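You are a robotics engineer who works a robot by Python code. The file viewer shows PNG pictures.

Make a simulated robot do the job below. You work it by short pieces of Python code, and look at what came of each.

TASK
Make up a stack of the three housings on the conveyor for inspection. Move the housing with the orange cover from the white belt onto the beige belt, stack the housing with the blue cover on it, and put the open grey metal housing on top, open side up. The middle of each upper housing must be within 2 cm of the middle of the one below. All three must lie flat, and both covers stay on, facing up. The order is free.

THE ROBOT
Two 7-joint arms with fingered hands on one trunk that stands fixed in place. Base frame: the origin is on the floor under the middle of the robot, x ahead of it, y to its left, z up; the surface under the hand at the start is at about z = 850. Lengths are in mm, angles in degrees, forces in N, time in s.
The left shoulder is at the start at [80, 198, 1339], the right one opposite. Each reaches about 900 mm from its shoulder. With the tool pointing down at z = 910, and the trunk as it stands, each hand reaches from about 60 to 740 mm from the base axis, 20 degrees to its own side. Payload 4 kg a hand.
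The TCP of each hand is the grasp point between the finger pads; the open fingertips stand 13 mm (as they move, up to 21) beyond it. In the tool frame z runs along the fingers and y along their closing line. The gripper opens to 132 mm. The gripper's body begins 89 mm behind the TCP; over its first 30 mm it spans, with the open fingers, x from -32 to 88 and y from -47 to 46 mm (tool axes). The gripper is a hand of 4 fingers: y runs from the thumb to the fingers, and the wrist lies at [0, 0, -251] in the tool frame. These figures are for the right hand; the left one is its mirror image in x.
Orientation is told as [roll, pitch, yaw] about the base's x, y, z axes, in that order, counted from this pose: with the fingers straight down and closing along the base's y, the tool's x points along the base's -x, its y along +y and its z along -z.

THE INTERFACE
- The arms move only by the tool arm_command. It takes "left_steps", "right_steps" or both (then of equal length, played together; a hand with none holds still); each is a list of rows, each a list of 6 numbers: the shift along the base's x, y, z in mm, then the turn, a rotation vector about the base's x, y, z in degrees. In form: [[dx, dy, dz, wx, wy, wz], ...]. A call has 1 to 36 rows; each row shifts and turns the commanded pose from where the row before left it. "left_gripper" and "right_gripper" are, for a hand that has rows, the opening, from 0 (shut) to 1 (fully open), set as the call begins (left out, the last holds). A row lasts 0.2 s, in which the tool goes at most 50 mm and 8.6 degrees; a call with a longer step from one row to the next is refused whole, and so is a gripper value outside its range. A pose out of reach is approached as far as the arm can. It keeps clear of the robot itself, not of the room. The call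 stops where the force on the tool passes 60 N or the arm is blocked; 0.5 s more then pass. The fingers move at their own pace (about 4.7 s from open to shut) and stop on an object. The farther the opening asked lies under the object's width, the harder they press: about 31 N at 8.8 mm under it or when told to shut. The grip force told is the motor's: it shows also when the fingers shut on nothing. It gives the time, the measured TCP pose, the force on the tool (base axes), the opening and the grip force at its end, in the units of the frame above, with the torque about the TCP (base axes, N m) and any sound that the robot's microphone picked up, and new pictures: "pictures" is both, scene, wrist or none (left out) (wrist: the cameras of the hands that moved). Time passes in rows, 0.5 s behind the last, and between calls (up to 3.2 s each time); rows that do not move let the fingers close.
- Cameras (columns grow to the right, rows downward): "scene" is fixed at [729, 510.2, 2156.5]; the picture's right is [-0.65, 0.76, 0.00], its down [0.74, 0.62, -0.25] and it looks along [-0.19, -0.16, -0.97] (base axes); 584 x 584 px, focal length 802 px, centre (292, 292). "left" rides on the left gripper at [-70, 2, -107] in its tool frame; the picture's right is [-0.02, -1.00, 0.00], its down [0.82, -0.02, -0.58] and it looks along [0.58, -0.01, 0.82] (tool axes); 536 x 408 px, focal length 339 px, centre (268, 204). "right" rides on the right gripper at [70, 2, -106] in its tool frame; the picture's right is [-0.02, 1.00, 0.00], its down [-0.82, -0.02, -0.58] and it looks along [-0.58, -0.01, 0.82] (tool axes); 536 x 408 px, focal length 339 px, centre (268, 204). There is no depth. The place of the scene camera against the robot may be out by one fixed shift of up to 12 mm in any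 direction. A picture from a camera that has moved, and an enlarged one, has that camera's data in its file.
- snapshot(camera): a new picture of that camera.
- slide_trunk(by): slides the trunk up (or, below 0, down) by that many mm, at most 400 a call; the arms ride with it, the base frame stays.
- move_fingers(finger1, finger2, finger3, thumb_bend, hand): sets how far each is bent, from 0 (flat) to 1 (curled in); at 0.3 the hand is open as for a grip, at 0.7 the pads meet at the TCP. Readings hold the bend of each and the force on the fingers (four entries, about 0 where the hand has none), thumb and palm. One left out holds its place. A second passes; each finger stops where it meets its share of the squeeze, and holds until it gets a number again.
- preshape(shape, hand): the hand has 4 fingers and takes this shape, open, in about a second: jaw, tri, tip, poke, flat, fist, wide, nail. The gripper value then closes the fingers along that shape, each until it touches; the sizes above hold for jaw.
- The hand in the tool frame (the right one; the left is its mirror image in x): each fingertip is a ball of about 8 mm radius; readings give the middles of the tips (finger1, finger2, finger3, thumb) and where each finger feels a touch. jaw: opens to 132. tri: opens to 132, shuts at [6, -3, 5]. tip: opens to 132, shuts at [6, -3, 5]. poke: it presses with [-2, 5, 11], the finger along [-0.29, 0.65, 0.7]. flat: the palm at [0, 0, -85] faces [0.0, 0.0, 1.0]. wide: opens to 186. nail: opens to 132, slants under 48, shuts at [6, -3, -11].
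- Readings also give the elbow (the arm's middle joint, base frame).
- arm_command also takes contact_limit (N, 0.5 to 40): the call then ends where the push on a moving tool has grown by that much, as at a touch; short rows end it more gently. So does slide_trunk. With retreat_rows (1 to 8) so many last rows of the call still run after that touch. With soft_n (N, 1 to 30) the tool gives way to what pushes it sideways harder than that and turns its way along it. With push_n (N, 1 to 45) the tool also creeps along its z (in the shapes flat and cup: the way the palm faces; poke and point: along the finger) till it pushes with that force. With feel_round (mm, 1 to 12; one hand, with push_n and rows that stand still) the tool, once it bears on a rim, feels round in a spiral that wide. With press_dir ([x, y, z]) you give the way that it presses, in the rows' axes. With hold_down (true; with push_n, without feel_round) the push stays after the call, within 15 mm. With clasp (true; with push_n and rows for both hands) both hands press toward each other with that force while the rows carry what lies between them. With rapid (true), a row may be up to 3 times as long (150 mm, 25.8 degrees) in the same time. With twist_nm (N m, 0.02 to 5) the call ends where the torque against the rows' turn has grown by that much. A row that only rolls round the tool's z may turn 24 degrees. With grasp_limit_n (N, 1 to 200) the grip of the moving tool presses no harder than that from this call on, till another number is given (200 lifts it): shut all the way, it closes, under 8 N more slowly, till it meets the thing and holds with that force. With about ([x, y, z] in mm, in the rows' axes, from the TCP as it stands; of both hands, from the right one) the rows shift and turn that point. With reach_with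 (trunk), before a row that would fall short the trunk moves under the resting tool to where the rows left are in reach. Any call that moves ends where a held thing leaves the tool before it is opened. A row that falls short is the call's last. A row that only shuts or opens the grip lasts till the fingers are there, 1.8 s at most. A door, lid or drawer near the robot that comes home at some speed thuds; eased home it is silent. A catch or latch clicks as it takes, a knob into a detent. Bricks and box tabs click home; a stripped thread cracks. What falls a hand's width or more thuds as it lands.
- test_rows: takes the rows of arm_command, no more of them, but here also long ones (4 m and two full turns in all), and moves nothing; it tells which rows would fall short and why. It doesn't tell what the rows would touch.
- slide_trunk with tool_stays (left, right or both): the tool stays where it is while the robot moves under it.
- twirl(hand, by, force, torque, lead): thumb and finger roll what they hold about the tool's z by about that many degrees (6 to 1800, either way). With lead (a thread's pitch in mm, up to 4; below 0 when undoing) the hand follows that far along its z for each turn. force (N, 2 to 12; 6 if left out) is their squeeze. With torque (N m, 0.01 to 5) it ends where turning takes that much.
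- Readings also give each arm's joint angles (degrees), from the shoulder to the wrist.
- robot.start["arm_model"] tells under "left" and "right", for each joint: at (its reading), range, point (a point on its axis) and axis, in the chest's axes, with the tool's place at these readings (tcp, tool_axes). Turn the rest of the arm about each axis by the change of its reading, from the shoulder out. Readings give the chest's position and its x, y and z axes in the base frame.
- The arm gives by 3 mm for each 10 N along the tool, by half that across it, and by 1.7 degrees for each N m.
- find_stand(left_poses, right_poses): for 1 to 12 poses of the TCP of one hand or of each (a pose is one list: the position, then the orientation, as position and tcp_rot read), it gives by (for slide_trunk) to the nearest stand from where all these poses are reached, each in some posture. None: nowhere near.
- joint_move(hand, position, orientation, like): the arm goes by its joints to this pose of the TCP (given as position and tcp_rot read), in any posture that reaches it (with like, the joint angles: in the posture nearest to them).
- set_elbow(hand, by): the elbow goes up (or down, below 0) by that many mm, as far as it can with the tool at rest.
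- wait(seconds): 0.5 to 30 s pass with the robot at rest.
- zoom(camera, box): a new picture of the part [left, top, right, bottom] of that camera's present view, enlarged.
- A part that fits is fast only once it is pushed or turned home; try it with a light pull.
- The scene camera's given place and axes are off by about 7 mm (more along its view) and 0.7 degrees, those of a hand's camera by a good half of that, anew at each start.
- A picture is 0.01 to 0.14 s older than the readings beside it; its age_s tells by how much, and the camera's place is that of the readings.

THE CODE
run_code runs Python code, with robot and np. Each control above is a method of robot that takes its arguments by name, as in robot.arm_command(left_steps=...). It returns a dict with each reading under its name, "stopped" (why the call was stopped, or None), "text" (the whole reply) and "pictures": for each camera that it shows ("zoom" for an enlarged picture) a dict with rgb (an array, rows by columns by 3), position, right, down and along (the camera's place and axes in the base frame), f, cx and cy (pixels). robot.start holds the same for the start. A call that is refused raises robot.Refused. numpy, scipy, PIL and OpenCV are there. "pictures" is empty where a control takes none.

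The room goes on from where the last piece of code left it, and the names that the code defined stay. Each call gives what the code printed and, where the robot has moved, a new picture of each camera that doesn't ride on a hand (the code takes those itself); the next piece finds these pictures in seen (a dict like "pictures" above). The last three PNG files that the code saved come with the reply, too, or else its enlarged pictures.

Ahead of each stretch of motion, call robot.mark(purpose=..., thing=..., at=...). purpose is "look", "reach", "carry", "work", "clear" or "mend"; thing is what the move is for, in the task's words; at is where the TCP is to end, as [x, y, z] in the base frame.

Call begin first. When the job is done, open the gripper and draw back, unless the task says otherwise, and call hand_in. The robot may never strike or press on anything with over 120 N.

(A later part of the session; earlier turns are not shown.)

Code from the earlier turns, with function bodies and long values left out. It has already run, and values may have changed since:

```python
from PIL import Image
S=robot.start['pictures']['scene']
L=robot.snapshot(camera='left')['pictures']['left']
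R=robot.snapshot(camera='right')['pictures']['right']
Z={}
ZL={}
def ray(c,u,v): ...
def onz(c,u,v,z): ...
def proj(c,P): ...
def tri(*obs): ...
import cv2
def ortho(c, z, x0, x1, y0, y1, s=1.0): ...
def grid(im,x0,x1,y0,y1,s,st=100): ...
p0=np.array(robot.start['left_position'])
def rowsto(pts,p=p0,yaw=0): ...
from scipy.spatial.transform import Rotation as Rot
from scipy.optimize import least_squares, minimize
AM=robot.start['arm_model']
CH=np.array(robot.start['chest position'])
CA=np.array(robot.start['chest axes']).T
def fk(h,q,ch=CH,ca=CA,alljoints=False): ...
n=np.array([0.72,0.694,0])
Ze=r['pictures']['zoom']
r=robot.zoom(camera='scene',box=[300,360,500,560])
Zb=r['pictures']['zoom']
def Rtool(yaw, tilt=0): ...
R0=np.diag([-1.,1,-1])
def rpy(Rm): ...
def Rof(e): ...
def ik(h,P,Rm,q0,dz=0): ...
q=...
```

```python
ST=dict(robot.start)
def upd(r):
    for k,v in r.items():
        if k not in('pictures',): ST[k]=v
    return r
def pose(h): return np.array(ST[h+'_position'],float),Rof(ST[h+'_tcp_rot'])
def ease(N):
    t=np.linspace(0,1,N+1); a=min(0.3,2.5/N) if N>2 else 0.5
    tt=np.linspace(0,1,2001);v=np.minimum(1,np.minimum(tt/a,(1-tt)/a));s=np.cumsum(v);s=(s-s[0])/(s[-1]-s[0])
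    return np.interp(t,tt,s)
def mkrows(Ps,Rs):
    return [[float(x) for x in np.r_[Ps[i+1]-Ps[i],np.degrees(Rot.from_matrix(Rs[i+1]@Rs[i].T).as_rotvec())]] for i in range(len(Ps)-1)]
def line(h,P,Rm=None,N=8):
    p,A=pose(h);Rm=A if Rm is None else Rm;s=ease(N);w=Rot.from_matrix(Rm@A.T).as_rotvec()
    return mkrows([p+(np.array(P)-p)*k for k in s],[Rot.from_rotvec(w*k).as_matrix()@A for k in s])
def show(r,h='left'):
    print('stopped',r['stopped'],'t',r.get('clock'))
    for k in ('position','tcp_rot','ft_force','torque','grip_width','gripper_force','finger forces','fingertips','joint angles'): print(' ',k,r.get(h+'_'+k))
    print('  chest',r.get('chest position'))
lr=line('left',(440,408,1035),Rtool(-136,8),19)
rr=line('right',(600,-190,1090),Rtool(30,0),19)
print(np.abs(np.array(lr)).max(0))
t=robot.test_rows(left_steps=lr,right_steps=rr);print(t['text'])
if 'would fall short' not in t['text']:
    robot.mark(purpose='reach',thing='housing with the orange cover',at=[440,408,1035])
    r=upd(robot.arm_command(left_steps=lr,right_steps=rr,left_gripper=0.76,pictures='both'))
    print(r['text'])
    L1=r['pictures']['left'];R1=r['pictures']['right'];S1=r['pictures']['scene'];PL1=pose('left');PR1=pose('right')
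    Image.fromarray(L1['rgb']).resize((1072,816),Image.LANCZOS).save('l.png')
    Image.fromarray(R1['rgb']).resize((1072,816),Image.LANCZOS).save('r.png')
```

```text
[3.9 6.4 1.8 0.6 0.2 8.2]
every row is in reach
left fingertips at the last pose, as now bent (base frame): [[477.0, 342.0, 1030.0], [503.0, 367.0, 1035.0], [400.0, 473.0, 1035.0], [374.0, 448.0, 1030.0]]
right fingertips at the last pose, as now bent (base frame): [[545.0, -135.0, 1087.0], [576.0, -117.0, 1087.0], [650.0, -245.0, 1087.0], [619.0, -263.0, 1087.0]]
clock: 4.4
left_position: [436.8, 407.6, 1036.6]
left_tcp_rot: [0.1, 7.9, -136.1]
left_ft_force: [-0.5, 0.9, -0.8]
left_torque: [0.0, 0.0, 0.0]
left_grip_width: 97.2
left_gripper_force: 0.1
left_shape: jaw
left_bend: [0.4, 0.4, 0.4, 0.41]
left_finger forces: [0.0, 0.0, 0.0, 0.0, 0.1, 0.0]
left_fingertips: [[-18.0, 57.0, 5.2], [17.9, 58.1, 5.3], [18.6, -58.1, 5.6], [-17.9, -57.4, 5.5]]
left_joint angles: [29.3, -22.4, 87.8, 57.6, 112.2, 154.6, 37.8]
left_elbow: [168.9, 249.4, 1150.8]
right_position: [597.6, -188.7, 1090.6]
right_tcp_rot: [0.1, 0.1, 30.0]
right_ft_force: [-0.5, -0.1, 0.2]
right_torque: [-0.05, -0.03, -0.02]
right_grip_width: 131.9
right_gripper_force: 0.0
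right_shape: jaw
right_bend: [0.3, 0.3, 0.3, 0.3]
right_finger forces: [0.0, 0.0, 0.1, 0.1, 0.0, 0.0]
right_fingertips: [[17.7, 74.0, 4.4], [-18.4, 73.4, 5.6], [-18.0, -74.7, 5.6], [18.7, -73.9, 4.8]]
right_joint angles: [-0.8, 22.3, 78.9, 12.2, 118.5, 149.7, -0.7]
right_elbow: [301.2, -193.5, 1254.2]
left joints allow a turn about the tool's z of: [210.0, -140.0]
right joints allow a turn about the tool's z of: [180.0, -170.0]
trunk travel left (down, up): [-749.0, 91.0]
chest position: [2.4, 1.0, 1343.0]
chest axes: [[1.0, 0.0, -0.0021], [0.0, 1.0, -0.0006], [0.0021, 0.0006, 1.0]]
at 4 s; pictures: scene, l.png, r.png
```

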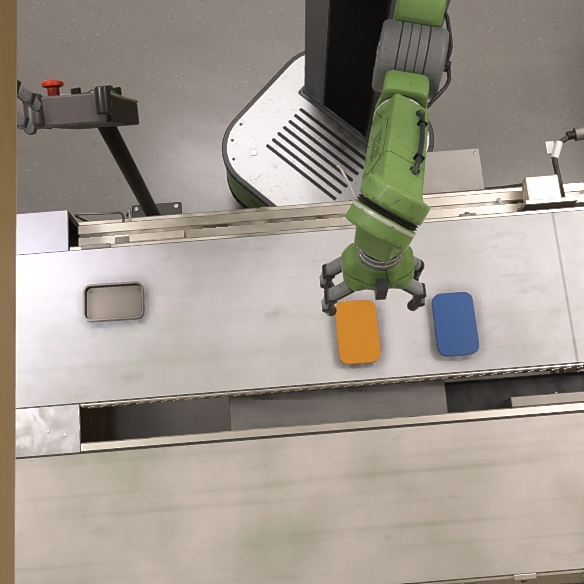

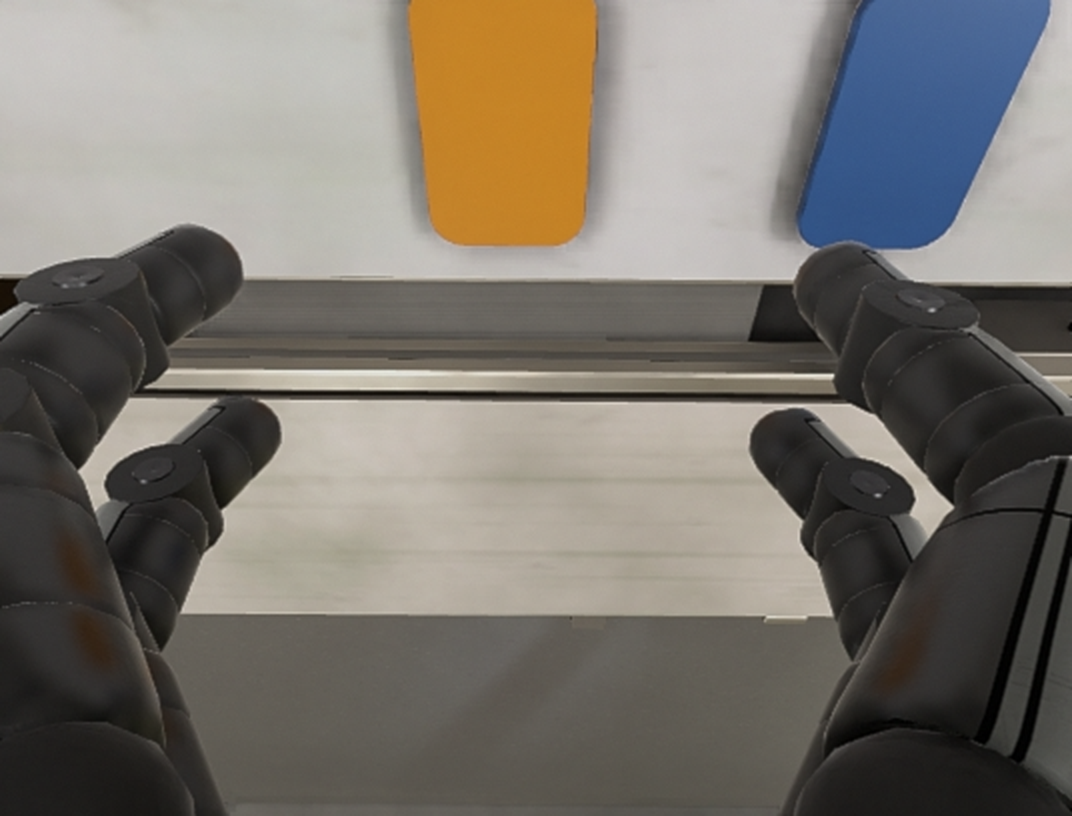

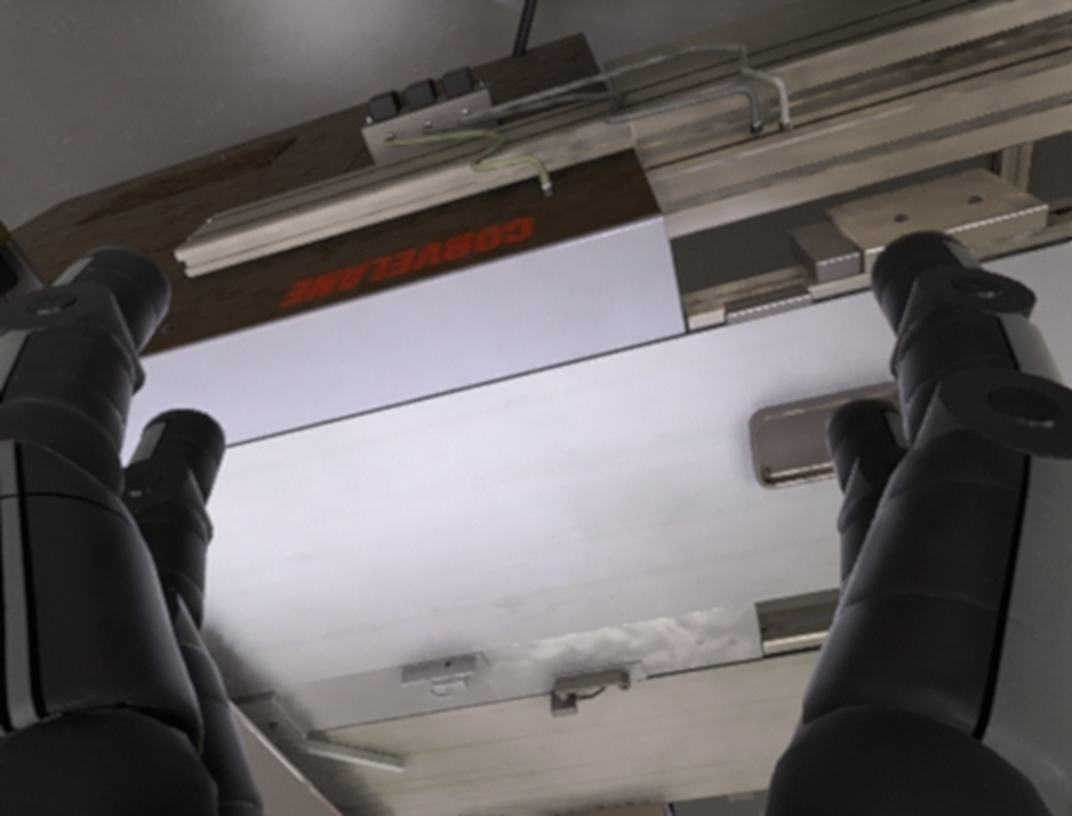

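```python
def zm(cam,box,name=None,up=1):
    z=robot.zoom(camera=cam,box=[int(b) for b in box])['pictures']['zoom']
    if name:
        im=Image.fromarray(z['rgb']); im.resize((int(im.width*up),int(im.height*up)),Image.LANCZOS).save(name+'.png')
    return z
L1b=zm('left',[360,0,536,134],'a',2)
L1o=zm('left',[165,0,341,134])
R1g=zm('right',[355,183,445,251],'b',2)
Z1b=zm('scene',[405,275,503,373],'c',2)
Z1g=zm('scene',[65,253,163,351])
Z1o=zm('scene',[310,283,408,381])
Z1h=zm('scene',[310,220,440,350])
```

```text
at 4 s; pictures: a.png, b.png, c.png
```

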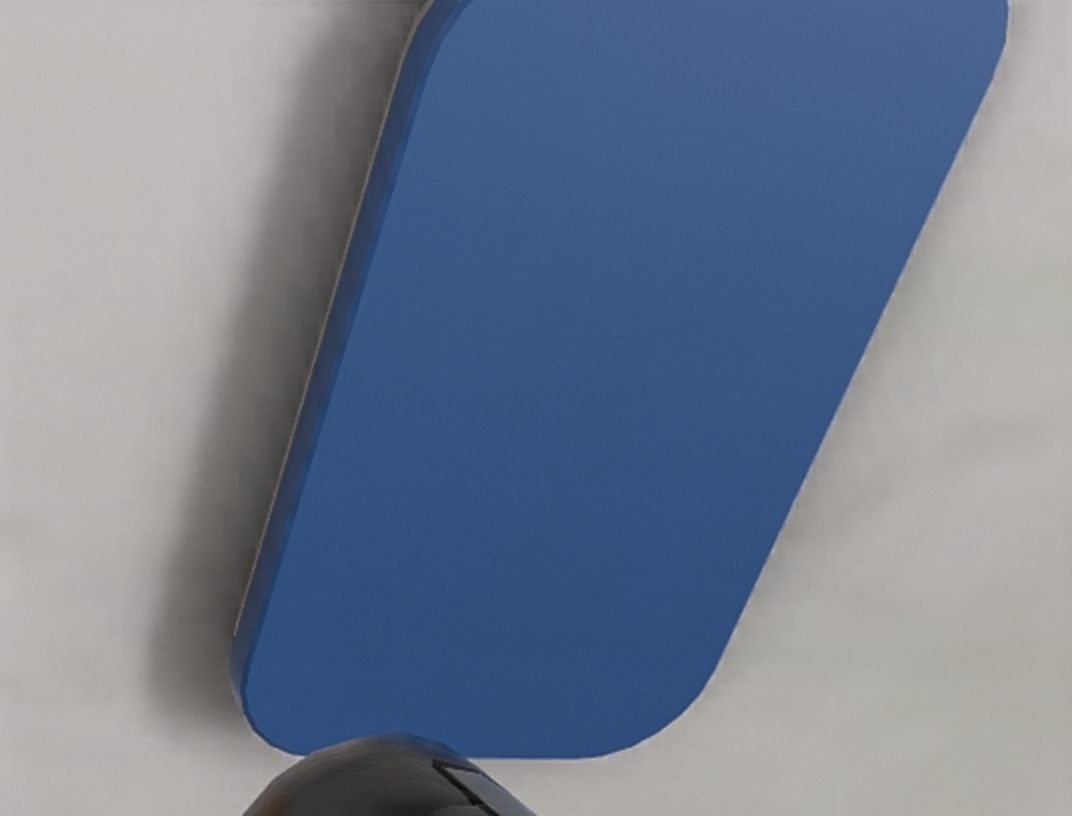

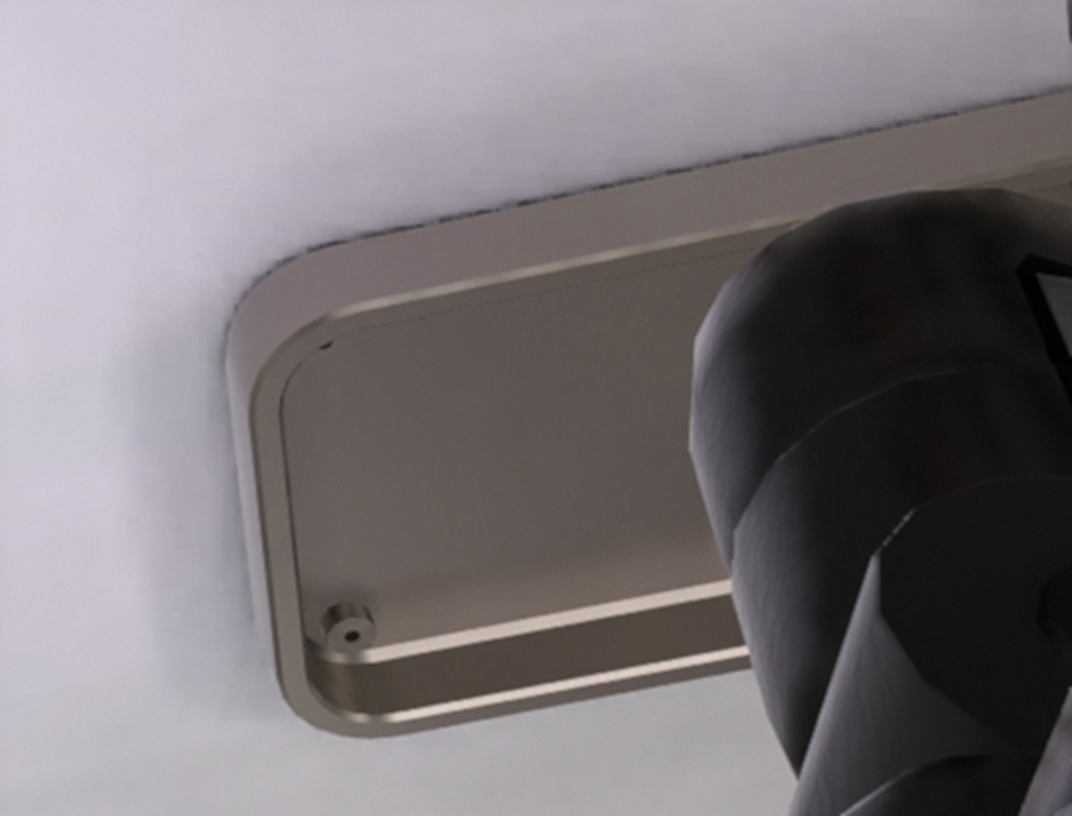

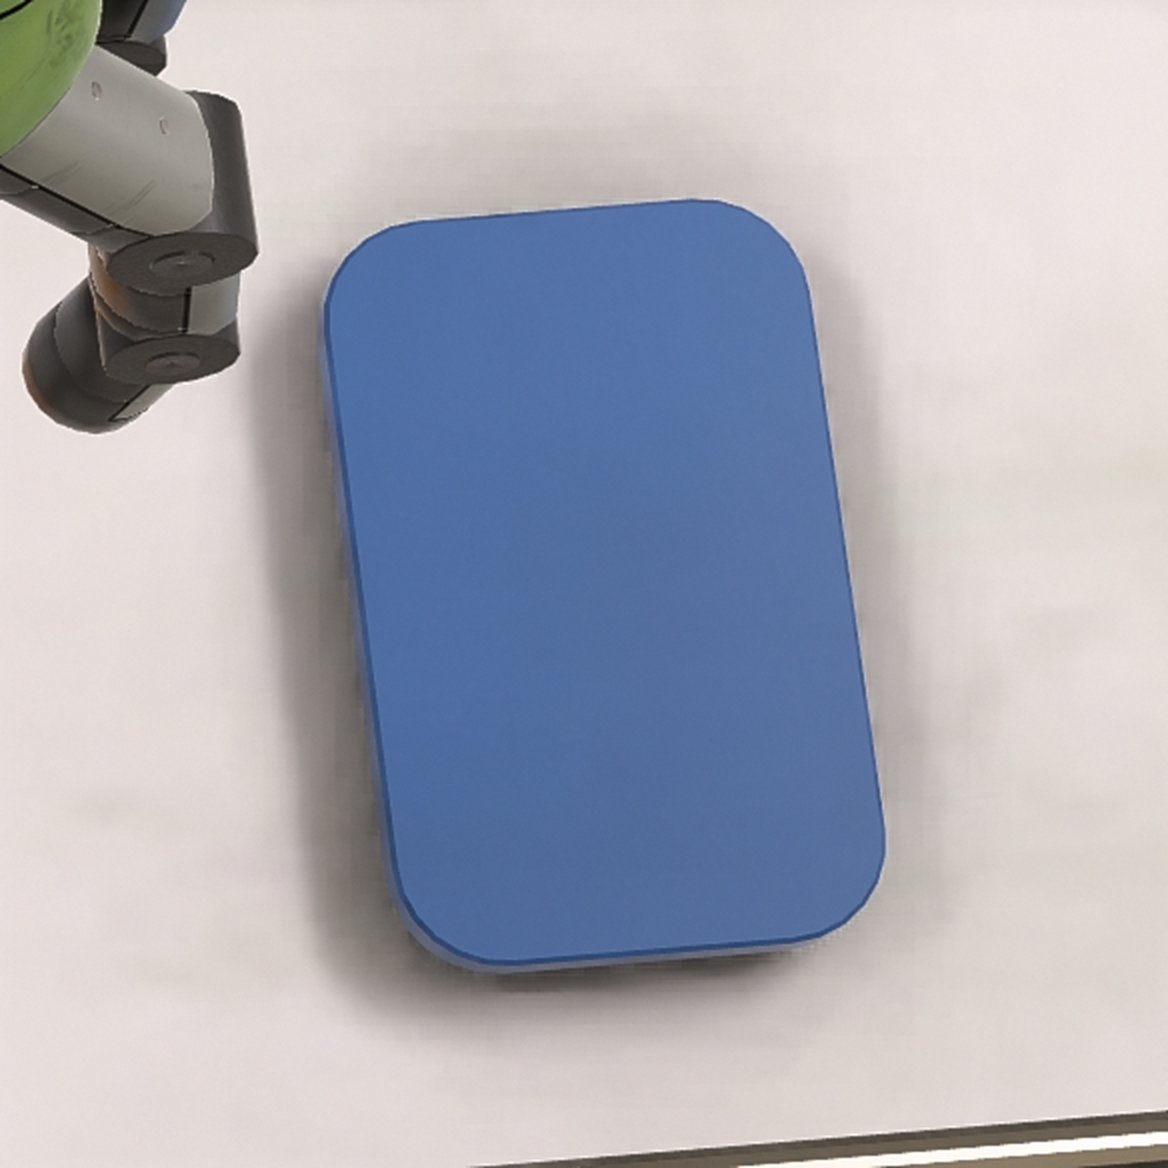

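```python
robot.mark(purpose='reach',thing='housing with the orange cover',at=[437,408,937])
r=upd(robot.slide_trunk(by=-100));show(r)
L2=robot.snapshot(camera='left')['pictures']['left'];R2=robot.snapshot(camera='right')['pictures']['right'];PL2=pose('left');PR2=pose('right')
S2=robot.snapshot(camera='scene')['pictures']['scene']
Image.fromarray(L2['rgb']).resize((1072,816),Image.LANCZOS).save('l.png')
Image.fromarray(R2['rgb']).resize((1072,816),Image.LANCZOS).save('r.png')
Z2h=zm('scene',[305,240,425,360],'c',2)
```

```text
stopped None t 6.3
  position [438.7, 406.6, 935.0]
  tcp_rot [0.1, 7.9, -136.0]
  ft_force [1.0, 0.2, -0.6]
  torque [0.02, 0.03, 0.01]
  grip_width 97.2
  gripper_force 0.0
  finger forces [0.1, 0.0, 0.1, 0.0, 0.0, 0.1]
  fingertips [[-18.0, 57.0, 5.2], [17.9, 58.1, 5.3], [18.6, -58.1, 5.6], [-17.9, -57.4, 5.5]]
  joint angles [29.2, -22.2, 87.8, 57.5, 111.9, 155.0, 37.7]
  chest [2.5, 1.0, 1242.7]
at 6 s; pictures: scene, l.png, r.png, c.png
```

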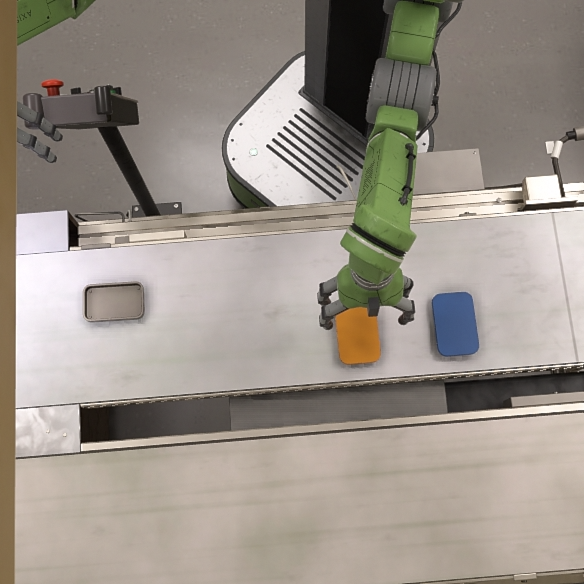

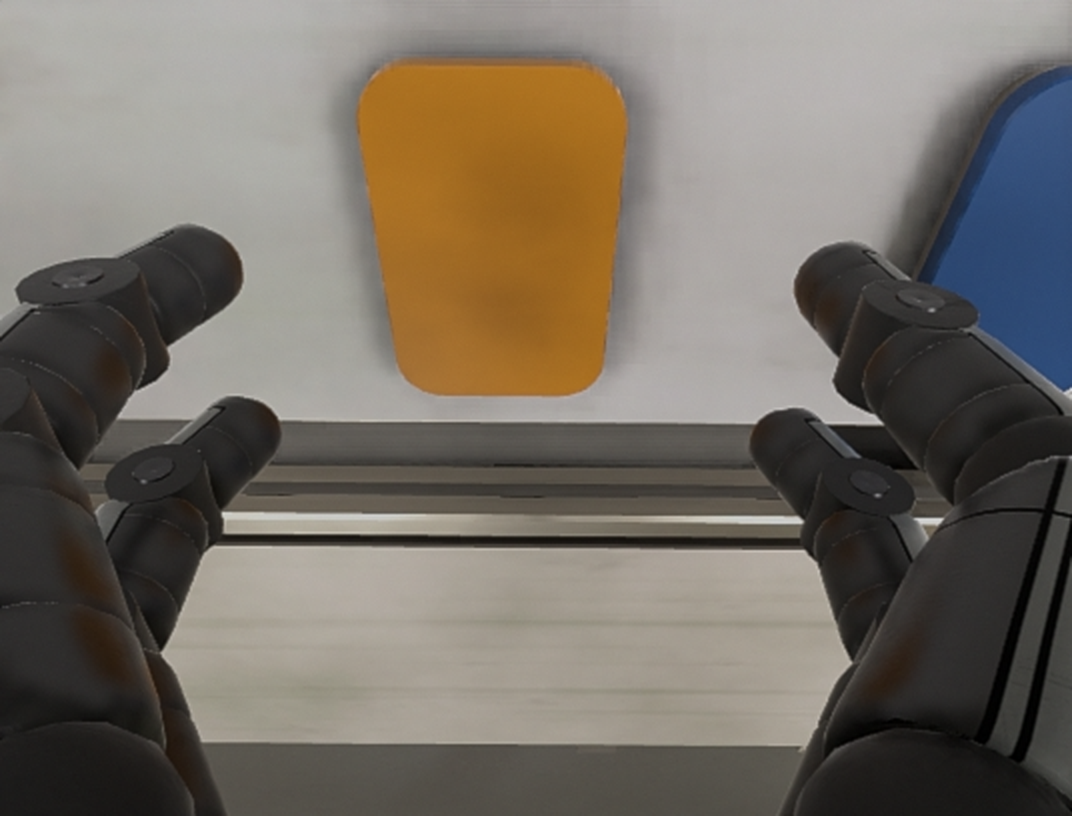

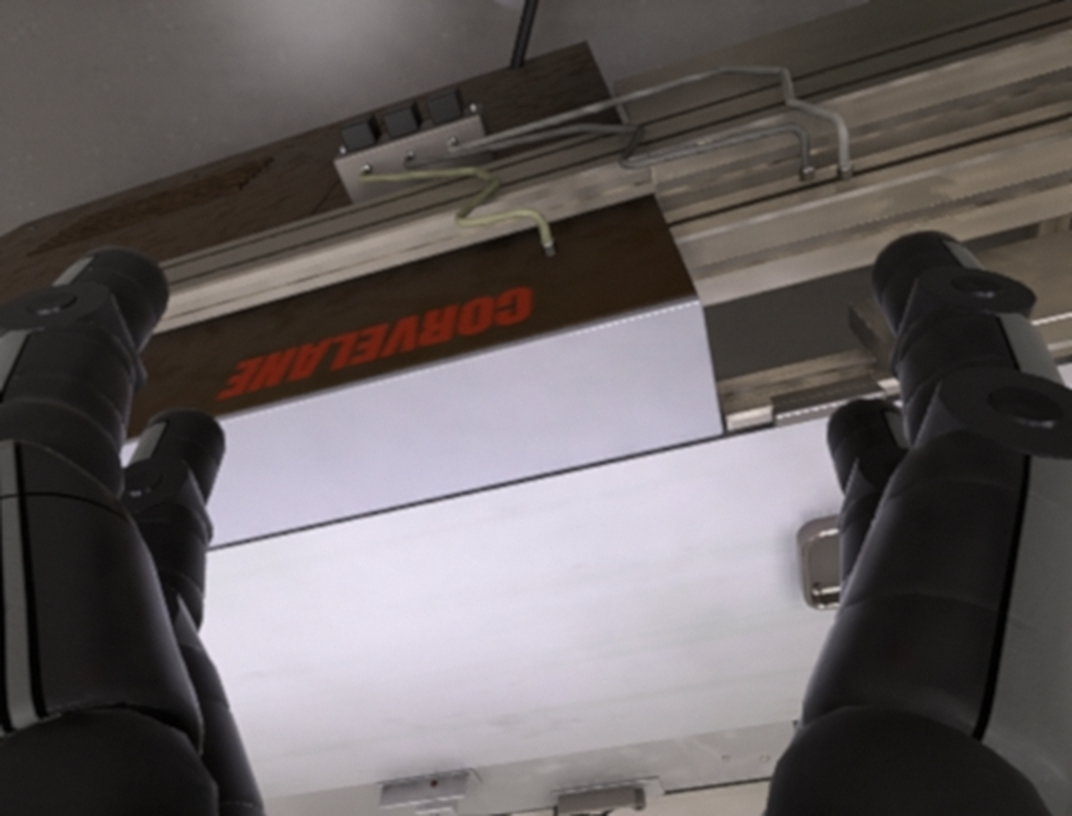

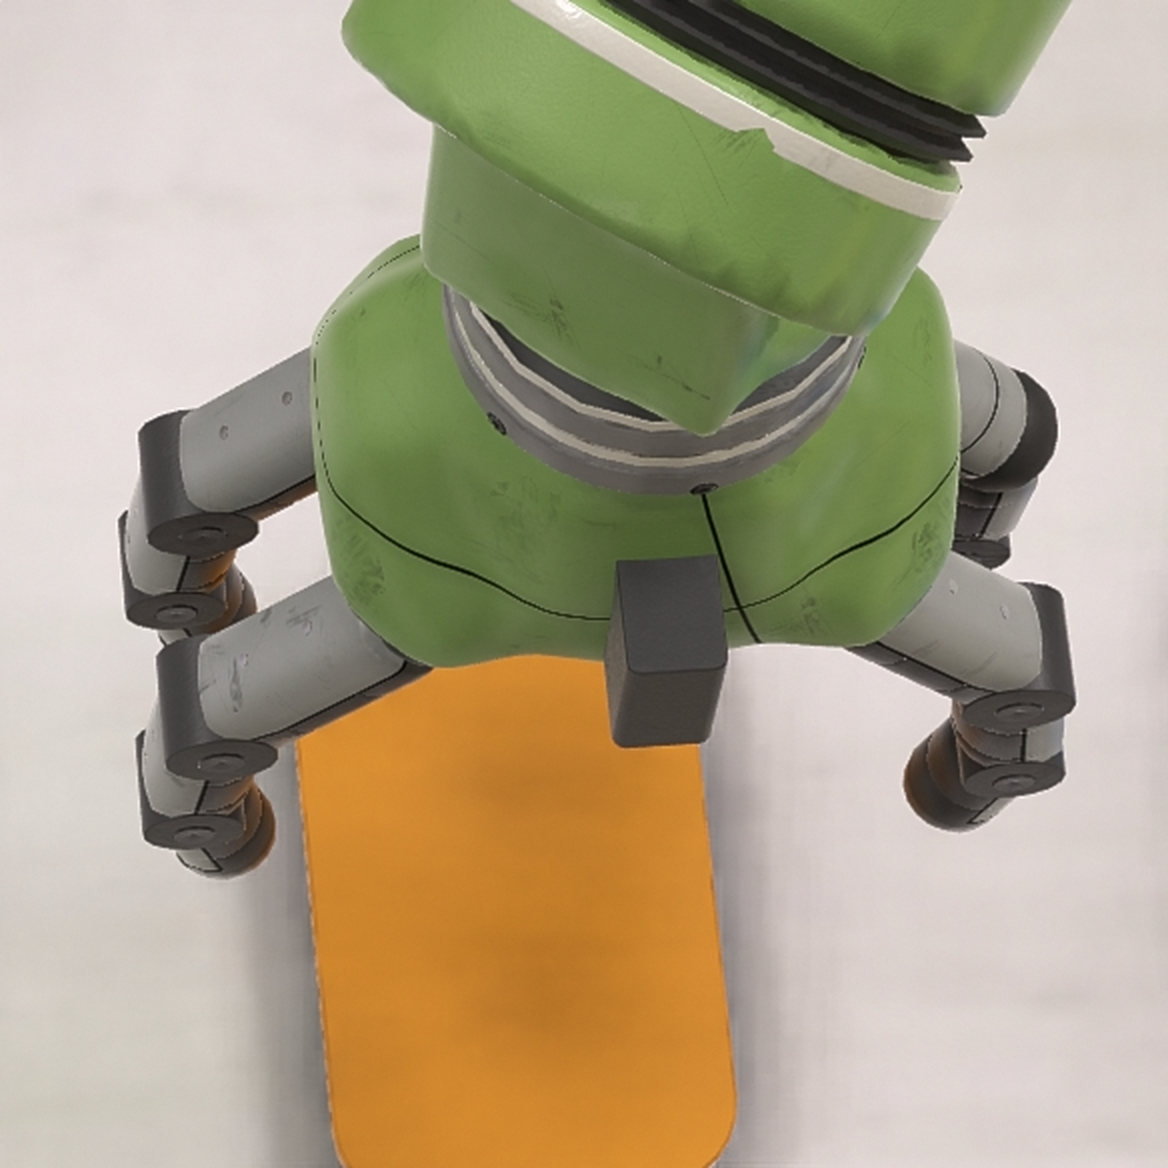

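```python
L2o=zm('left',[125,20,375,210],'a',2)
L2b=zm('left',[385,25,536,140],'b',2)
R2g=zm('right',[365,245,455,313],'c',2)
```

```text
at 6 s; pictures: a.png, b.png, c.png
```

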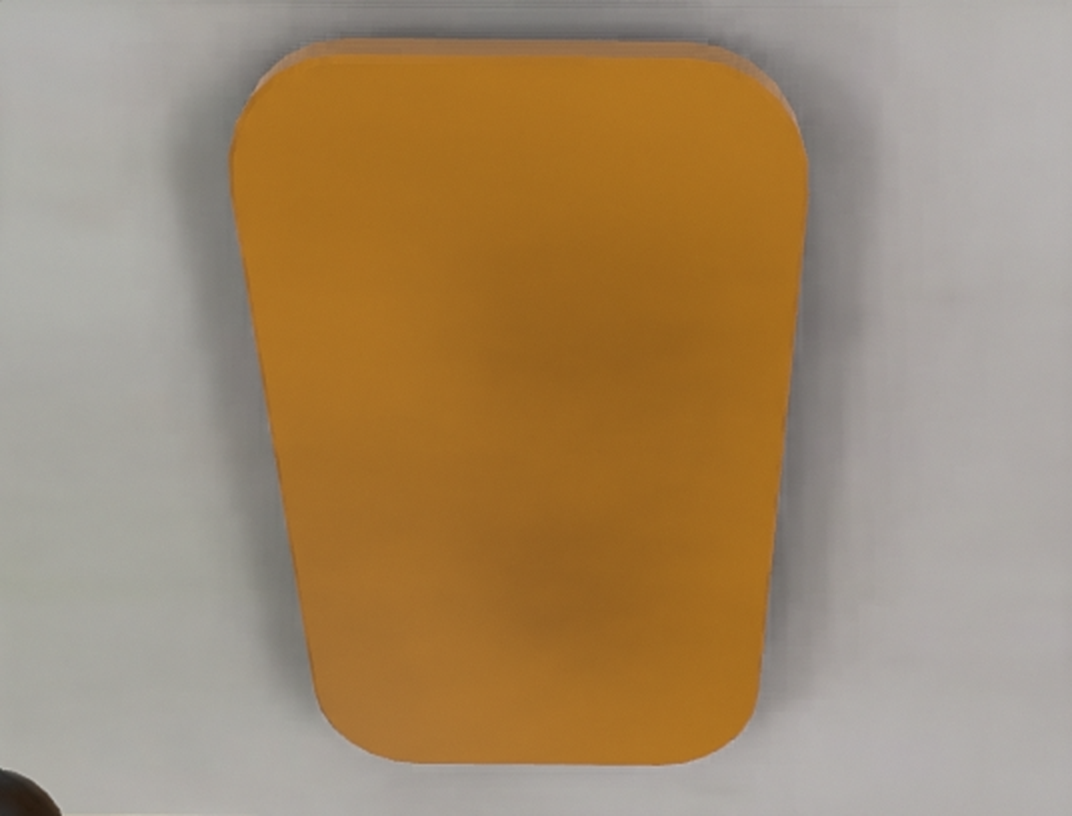

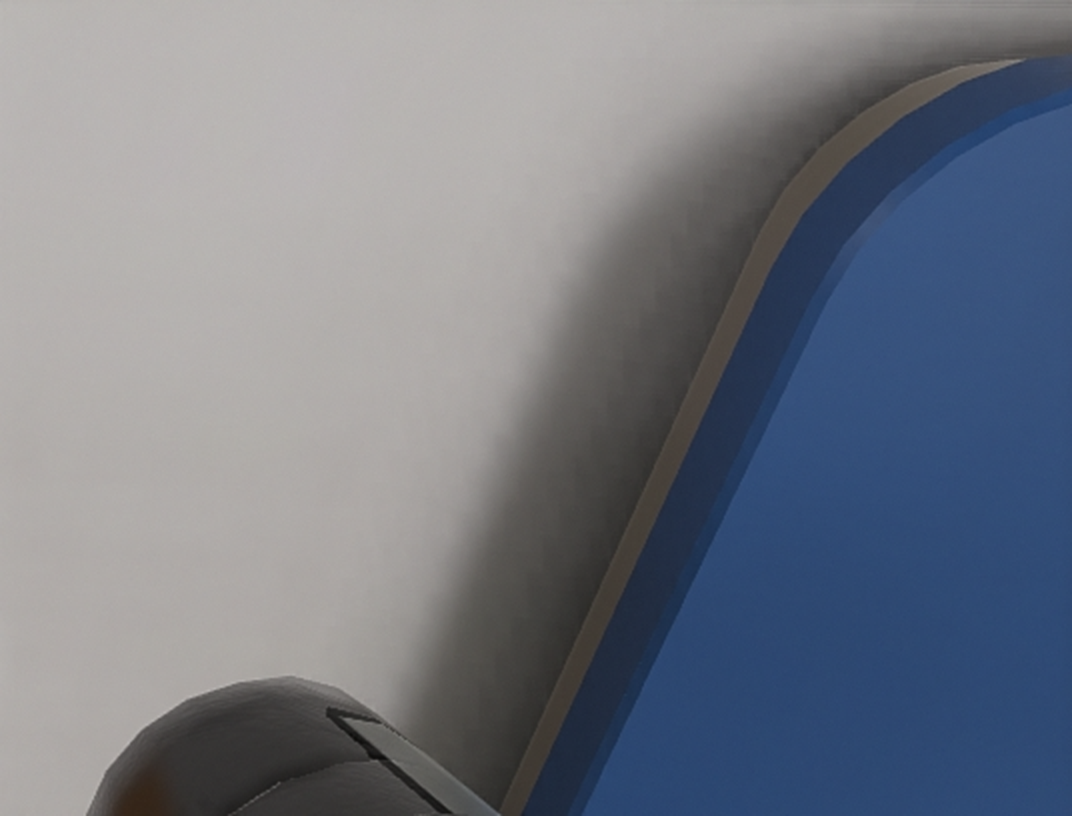

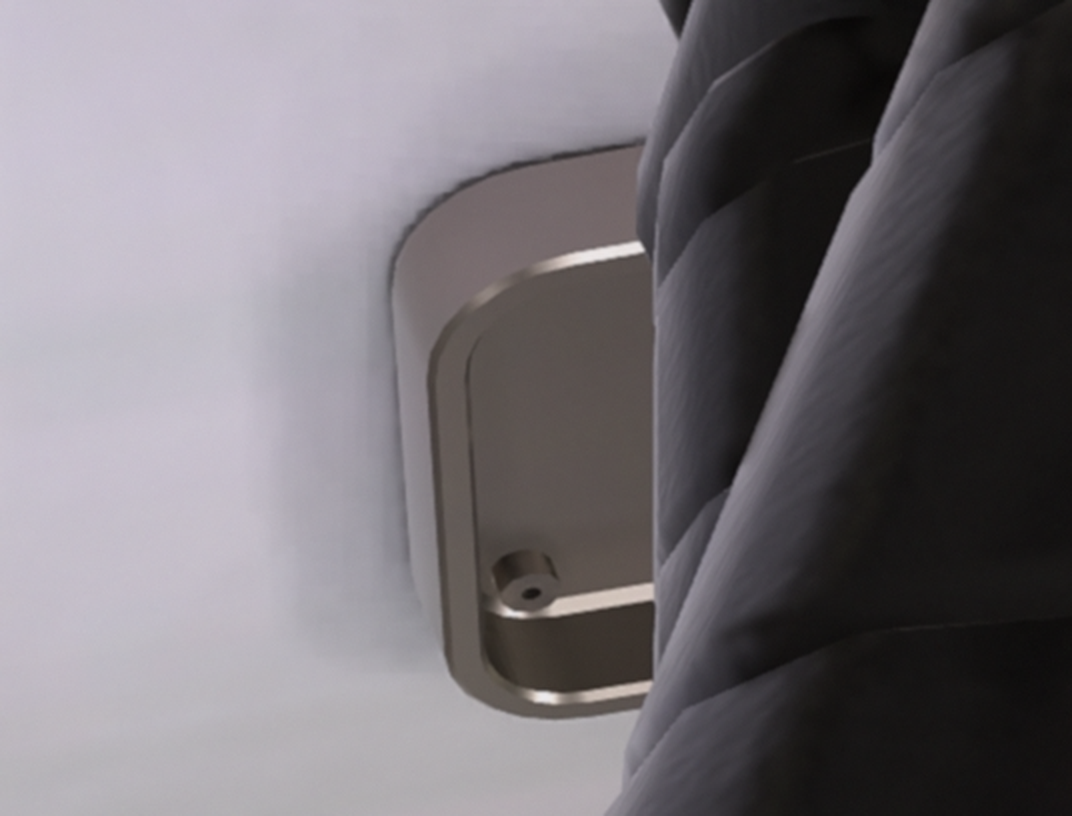

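```python
def corr(c,x):
    A=np.stack([c['right'],c['down'],c['along']],1)
    U,_,Vt=np.linalg.svd(A);A=U@Vt
    B=A@Rot.from_rotvec(np.radians(x[3:6])).as_matrix()
    d=dict(c);d['position']=np.array(c['position'])+A@x[:3];d['right'],d['down'],d['along']=B.T;return d
def onzv(c,uv,z):
    uv=np.atleast_2d(np.array(uv,float))
    d=c['along']+np.outer((uv[:,0]-c['cx'])/c['f'],c['right'])+np.outer((uv[:,1]-c['cy'])/c['f'],c['down'])
    return c['position']+d*((z-c['position'][2])/d[:,2])[:,None]
def sdf(P,x,y,a,Lh,Wh,r):
    ca,sa=np.cos(np.radians(a)),np.sin(np.radians(a));d=P[:,:2]-[x,y]
    q=np.abs(np.stack([d@[ca,sa],d@[-sa,ca]],1))-[Lh/2-r,Wh/2-r]
    return np.linalg.norm(np.maximum(q,0),axis=1)+np.minimum(q.max(1),0)-r
def contour(c,col,N=120):
    im=cv2.GaussianBlur(c['rgb'],(0,0),0.7).astype(float);s=im.sum(2)+1
    m=((im[...,0]-im[...,2])/s>0.2) if col=='o' else ((im[...,2]-im[...,0])/s>0.09)&(im[...,2]>55)
    if col=='o': m&=im[...,0]>85
    m=cv2.morphologyEx(m.astype(np.uint8),cv2.MORPH_OPEN,np.ones((3,3)))
    cs,_=cv2.findContours(m,cv2.RETR_EXTERNAL,cv2.CHAIN_APPROX_NONE);k=max(cs,key=cv2.contourArea)[:,0]
    H,W=m.shape;dark=cv2.dilate((im.max(2)<50).astype(np.uint8),np.ones((9,9)))
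    ok=(k[:,0]>2)&(k[:,0]<W-3)&(k[:,1]>2)&(k[:,1]<H-3)&(dark[k[:,1],k[:,0]]==0)
    cen=k.mean(0);k=k[ok].astype(float);k+=0.5*(k-cen)/np.linalg.norm(k-cen,axis=1)[:,None]
    return k[np.linspace(0,len(k)-1,min(N,len(k))).astype(int)]+0.5
CON=[(cam,c,col,contour(c,col)) for cam,c,col in [('s',Z['o'],'o'),('s',Z1b,'b'),('l',ZL['b'],'b'),('l',ZL['o'],'o'),('l',L1b,'b'),('l',L1o,'o'),('l',L2o,'o'),('l',L2b,'b')]]
h=lambda u,v:(u/2,v/2)
PTS=[[('s',Z['g'],(148,228)),('r',ZL['g'],(135,252))],
 [('s',Z['g'],(148,378)),('r',ZL['g'],(236,334)),('r',R1g,h(352,636)),('r',R2g,h(531,593))],
 [('s',Z['g'],(438,359)),('r',ZL['g'],(398,174))],
 [('s',S,h(160,808)),('r',R,h(584,456)),('r',R1,h(755,602)),('r',R2,h(794,721))],
 [('s',S,h(161,903)),('r',R,h(658,516)),('r',R1,h(763,657))],
 [('s',S,h(137,501)),('r',R,h(204,196)),('r',R1,h(686,333)),('r',R2,h(724,434))],
 [('s',S,h(1104,424)),('l',L,h(481,636))],
 [('s',S,h(1050,1153)),('l',L1,h(785,619))],
 [('s',S2,(68,211)),('r',R,h(62,91)),('r',R1,h(663,215)),('r',R2,h(699,296))]]
def tipw(PP,t): return PP[0]+PP[1]@np.array(t)
tl=[[-18,57.5,5.3],[18,57.5,5.3],[18,-57.7,5.5],[-18,-57.7,5.5]]
KN=[('l',L2,h(*uv),tipw(PL2,t)) for uv,t in zip([(194,271),(243,434),(789,446),(843,288)],tl)]
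def unpack(x): return dict(s=x[0:6],l=x[6:12],r=x[12:18]),dict(o=x[18:21],b=x[21:24]),x[24:29],x[29:].reshape(-1,3)
def resid(x,parts=False):
    C,O,(Lc,Wc,rc,zt,hs),X=unpack(x);out=[]
    out.append(np.r_[C['s']/[8,8,12,.5,.5,.5],C['l']/[2.5,2.5,3,.3,.3,.3],C['r']/[2.5,2.5,3,.3,.3,.3]])
    for cam,c,col,k in CON:
        cc=corr(c,C[cam]);out.append(0.4*np.min([sdf(onzv(cc,k,z),*O[col],Lc,Wc,rc) for z in (zt-.7,zt-hs/2,zt-hs)],0))
    for obs,P in zip(PTS,X):
        o=[]
        for cam,c,uv in obs:
            cc=corr(c,C[cam]);o+=list((proj(cc,P)-uv)/cc['f']*np.linalg.norm(P-cc['position'])/1.0)
        out.append(np.array(o))
    for cam,c,uv,P in KN:
        cc=corr(c,C[cam]);out.append((proj(cc,P)-uv)/cc['f']*np.linalg.norm(P-cc['position'])/1.5)
    return out if parts else np.concatenate(out)
x0=np.r_[np.zeros(18),453,420,44,338,530,46,105,68,14,860,8,np.concatenate([tri(*[(c,*uv) for _,c,uv in o])[0] for o in PTS])]
sol=least_squares(resid,x0,loss='soft_l1',f_scale=1.0);C,O,D,X=unpack(sol.x)
np.set_printoptions(precision=2,suppress=True)
print(C,O,D,X,sep='\n');print([round(float(np.sqrt((p**2).mean())),2) for p in resid(sol.x,True)])
print('sd',np.sqrt(np.diag(np.linalg.inv(sol.jac.T@sol.jac)))[:32])
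print(resid(sol.x,True)[-4:])
```

```text
{'s': array([-0.58, -5.76, 15.03, -0.09, -0.2 , -0.27]), 'l': array([ 0.52, -1.17, -0.31, -0.27,  0.64,  0.11]), 'r': array([ 0.85, -0.22, -0.1 ,  0.18,  0.17, -0.42])}
{'o': array([456.13, 413.48,  45.27]), 'b': array([342.47, 526.55,  45.23])}
[103.73  66.96  14.68 863.21   6.32]
[[ 690.39   28.98  847.07]
 [ 720.68   59.68  848.41]
 [ 665.26  117.2   849.16]
 [ 836.34  146.16  841.26]
 [ 890.22  199.24  841.02]
 [ 662.5   -49.64  842.33]
 [  77.06  534.07  847.87]
 [ 582.12  848.74  849.69]
 [ 611.87 -101.85  839.56]]
[0.79, 0.06, 0.07, 0.1, 0.1, 0.25, 0.08, 0.15, 0.05, 0.08, 0.33, 0.1, 0.44, 0.22, 0.44, 0.75, 0.71, 0.37, 0.78, 0.23, 0.3, 0.82]
sd [6.21 7.38 3.78 0.32 0.26 0.12 0.78 0.9  1.06 0.19 0.17 0.14 1.57 2.15
 2.55 0.23 0.23 0.17 0.35 0.27 0.39 0.34 0.38 0.39 0.62 0.42 0.7  1.43
 0.93 1.5  2.04 4.72]
[array([0.77, 0.79]), array([0.13, 0.31]), array([-0.31, -0.29]), array([-1.11,  0.35])]
at 6 s; pictures: none, as the robot has not moved
```

```python
def wall(c,uv,P0,nrm):
    p,d=ray(c,*uv);return p+d*((np.array(P0)-p)@nrm)/(d@nrm)
cb=corr(L2b,C['l']);a=np.radians(O['b'][2]);nb=np.array([np.sin(a),-np.cos(a),0]);cen=np.r_[O['b'][:2],0]
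row=250
print([ (u,tuple(int(v) for v in L2b['rgb'][row,u])) for u in range(312,376,2)])
for nm,u in (('top',738),('chamfer',722),('skirt bottom',665),('body bottom',642)):
    print(nm,[ (w,round(wall(cb,(u/2,row),cen+nb*w,nb)[2],1)) for w in (33.5,32.5,31.5,31,30.5)])
for c,top,bot in ((R2g,(620,243),(620,146)),(R1g,(600,254),(600,186))):
    cg=corr(c,C['r'])
    for z in (855,860):
        P=onz(cg,top[0]/2,top[1]/2,z);print(z,P,wall(cg,(bot[0]/2,bot[1]/2),P,n))
cs=corr(Z1g,C['s']);
Image.fromarray(Z1g['rgb']).resize((1168,1168),Image.LANCZOS).save('a.png')
# belt edges: intersection of planes from left cam and scene cam
def edge(obs):
    A=[];b=[]
    for c,uv in obs:
        p,d=ray(c,*uv);dn=d@n;A.append([d[2],-dn]);b.append(d[2]*(p@n)-dn*p[2])
    return np.linalg.lstsq(np.array(A),np.array(b),rcond=None)[0]
cS=corr(S,C['s']);c1=corr(L1,C['l']);c2=corr(L2,C['l'])
print('beige near',edge([(corr(Zb,C['s']),(300,196)),(c1,h(700,403)),(c2,h(700,549))]),edge([(c1,h(700,403)),(c2,h(700,549))]))
print('white far',edge([(corr(Zb,C['s']),(300,49)),(c1,h(700,282)),(c2,h(700,423))]),edge([(c1,h(700,282)),(c2,h(700,423))]))
print('beige far',edge([(cS,h(1000,1152)),(c1,h(740,617)),(c2,h(740,746))]),edge([(c1,h(740,617)),(c2,h(740,746))]))
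```

```text
[(312, (56, 55, 53)), (314, (55, 52, 51)), (316, (52, 51, 49)), (318, (51, 49, 46)), (320, (72, 68, 62)), (322, (69, 64, 57)), (324, (69, 64, 57)), (326, (70, 63, 57)), (328, (70, 65, 57)), (330, (68, 64, 57)), (332, (48, 51, 59)), (334, (34, 45, 66)), (336, (35, 48, 70)), (338, (34, 47, 69)), (340, (35, 48, 70)), (342, (34, 47, 69)), (344, (36, 49, 71)), (346, (37, 48, 71)), (348, (35, 48, 71)), (350, (35, 48, 72)), (352, (35, 49, 72)), (354, (35, 50, 74)), (356, (34, 48, 74)), (358, (36, 55, 85)), (360, (32, 55, 88)), (362, (33, 55, 89)), (364, (31, 54, 90)), (366, (52, 78, 119)), (368, (48, 75, 119)), (370, (48, 76, 118)), (372, (49, 77, 119)), (374, (47, 75, 117))]
top [(33.5, np.float64(864.8)), (32.5, np.float64(863.4)), (31.5, np.float64(861.9)), (31, np.float64(861.2)), (30.5, np.float64(860.5))]
chamfer [(33.5, np.float64(863.1)), (32.5, np.float64(861.6)), (31.5, np.float64(860.2)), (31, np.float64(859.5)), (30.5, np.float64(858.8))]
skirt bottom [(33.5, np.float64(856.7)), (32.5, np.float64(855.2)), (31.5, np.float64(853.7)), (31, np.float64(853.0)), (30.5, np.float64(852.2))]
body bottom [(33.5, np.float64(854.0)), (32.5, np.float64(852.5)), (31.5, np.float64(851.0)), (31, np.float64(850.2)), (30.5, np.float64(849.5))]
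855 [678.13  27.92 855.  ] [675.55  30.6  844.37]
860 [675.19  22.78 860.  ] [672.66  25.4  849.59]
855 [664.25  43.21 855.  ] [661.74  45.82 843.8 ]
860 [662.38  39.35 860.  ] [659.9   41.91 848.97]
beige near [772.45 849.07] [770.4  850.83]
white far [692.04 848.59] [692.4  848.14]
beige far [1005.31  850.  ] [1004.69  850.29]
at 6 s; pictures: a.png
```

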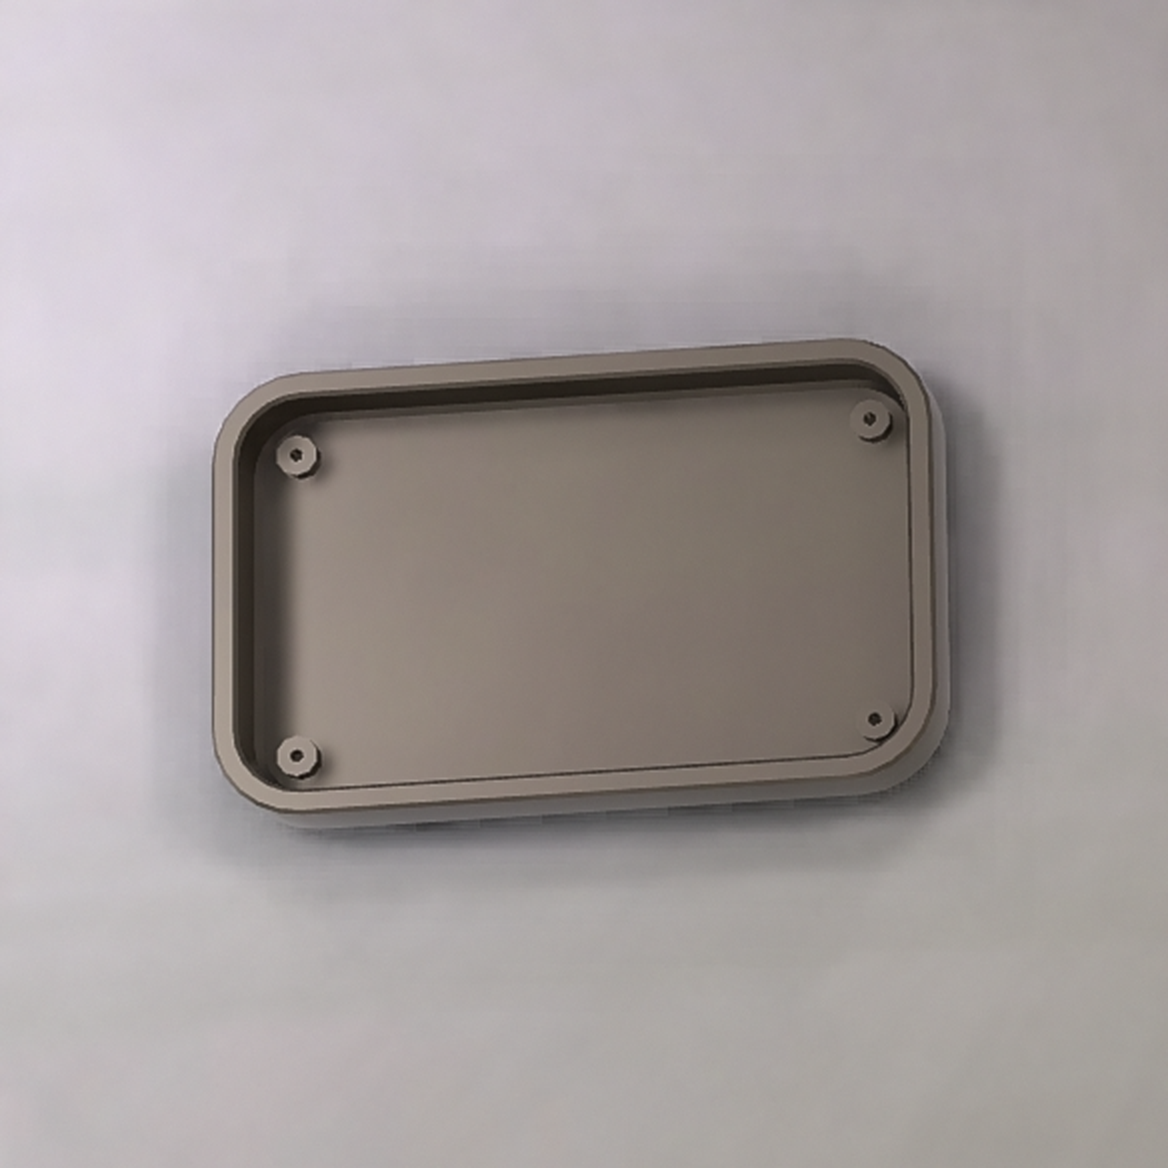

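```python
def u(a): return np.array([np.cos(np.radians(a)),np.sin(np.radians(a)),0])
def chain(pts,h='left'):
    p,A=pose(h);return mkrows([p]+[np.array(q[0],float) for q in pts],[A]+[q[1] for q in pts])
go=np.r_[O['o'][:2],0]-12*u(O['o'][2]);gb=np.r_[O['b'][:2],0]-12*u(O['b'][2])
rim=np.array([(400,366),(600,353),(800,341),(212,500),(212,700),(400,808),(600,795),(800,781),(931,480),(934,660),(240,393),(243,789),(903,357),(907,750)])/2
Pg=onzv(cs,rim,861);sg=least_squares(lambda x:sdf(Pg,*x),[680,80,-45,100,62,12]);print(sg.x,sg.fun);G=sg.x
gg=np.r_[G[:2],0]-12*u(G[2])
sh=np.array([79,196,0]);zz=lambda z:np.array([0,0,z])
Ro=Rtool(O['o'][2]-180,2)
for rr_ in (828,833,838):
    T=sh+n*(rr_-sh@n)
    pts=[(go+zz(863),Ro),(go+zz(900),Ro),(T+zz(900),Ro),(T+zz(861),Ro),(T+zz(910),Ro),(gb+zz(905),Ro),(gb+zz(863),Ro),(gb+zz(910),Ro),(T+zz(910),Ro),(T+zz(877),Ro),(T+zz(925),Ro),(gg+zz(910),Rtool(G[2]-180,.5)),(gg+zz(860),Rtool(G[2]-180,.5)),(gg+zz(920),Rtool(G[2]-180,.5)),(T+zz(925),Rtool(-135,.5)),(T+zz(888),Rtool(-135,.5))]
    print(rr_,T,robot.test_rows(left_steps=chain(pts))['text'].split('\n')[0])
```

```text
[677.96  74.89 -45.96  99.35  62.81  12.31] [-0.26 -0.12 -0.13  0.06 -0.02  0.33  0.21 -0.04 -0.02 -0.02  0.5  -0.54
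  0.19 -0.14]
828 [536.27 636.76   0.  ] every row is in reach
833 [539.87 640.23   0.  ] every row is in reach
838 [543.47 643.7    0.  ] every row is in reach
at 6 s; pictures: scene
```

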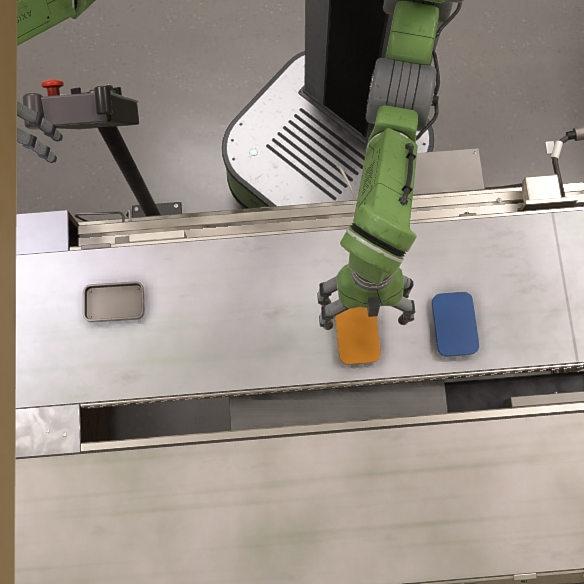

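```python
robot.mark(purpose='reach',thing='housing with the orange cover',at=[float(go[0]),float(go[1]),864])
r=upd(robot.arm_command(left_steps=line('left',go+zz(870),Ro,6),left_gripper=0.67,pictures='wrist'));show(r)
L3=r['pictures']['left'];PL3=pose('left')
def outline(x,y,a,Lh,Wh,r_,z):
    pts=[]
    for k,(sx,sy) in enumerate([(1,1),(-1,1),(-1,-1),(1,-1)]):
        for t in np.linspace(0,90,8): pts.append(np.array([sx*(Lh/2-r_),sy*(Wh/2-r_),0])+r_*u(90*k+t))
    pts=np.array(pts);return pts[:,:1]*u(a)+pts[:,1:2]*u(a+90)+[x,y,z]
def over(c,cam,outs,name,up=2):
    im=np.array(Image.fromarray(c['rgb']).resize((c['rgb'].shape[1]*up,c['rgb'].shape[0]*up),Image.LANCZOS))
    for o in outs: cv2.polylines(im,[(proj(corr(c,C[cam]),o)*up).round().astype(np.int32)],True,(0,255,0),1)
    Image.fromarray(im).save(name+'.png')
def fitcover(c,cam,col,x0,fixz=None):
    cc=corr(c,C[cam]);k=contour(c,col,300)
    def f(x):
        z=x[3] if fixz is None else fixz
        return np.min([sdf(onzv(cc,k,zq),*x[:3],*D[:3]) for zq in (z-.7,z-D[4]/2,z-D[4])],0)
    s=least_squares(f,x0,loss='cauchy',f_scale=0.5);return s.x,float(np.median(np.abs(s.fun)))
over(L3,'l',[outline(*O['o'],*D[:4])],'l')
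print(fitcover(L3,'l','o',np.r_[O['o'],863]))
```

```text
stopped None t 8.4
  position [446.6, 405.4, 870.9]
  tcp_rot [-0.2, 1.8, -135.1]
  ft_force [0.4, 0.2, 0.6]
  torque [-0.01, 0.0, 0.0]
  grip_width 86.9
  gripper_force 0.0
  finger forces [0.0, 0.0, 0.1, 0.0, 0.1, 0.1]
  fingertips [[-17.9, 51.6, 6.3], [17.8, 52.0, 5.8], [17.9, -52.1, 5.8], [-18.2, -52.1, 5.8]]
  joint angles [29.2, -14.5, 73.5, 56.6, 117.0, 150.6, 43.2]
  chest [2.9, 1.1, 1242.7]
(array([456.13, 413.39,  45.29, 863.21]), 0.1873682385687836)
at 8 s; pictures: scene, l.png
```

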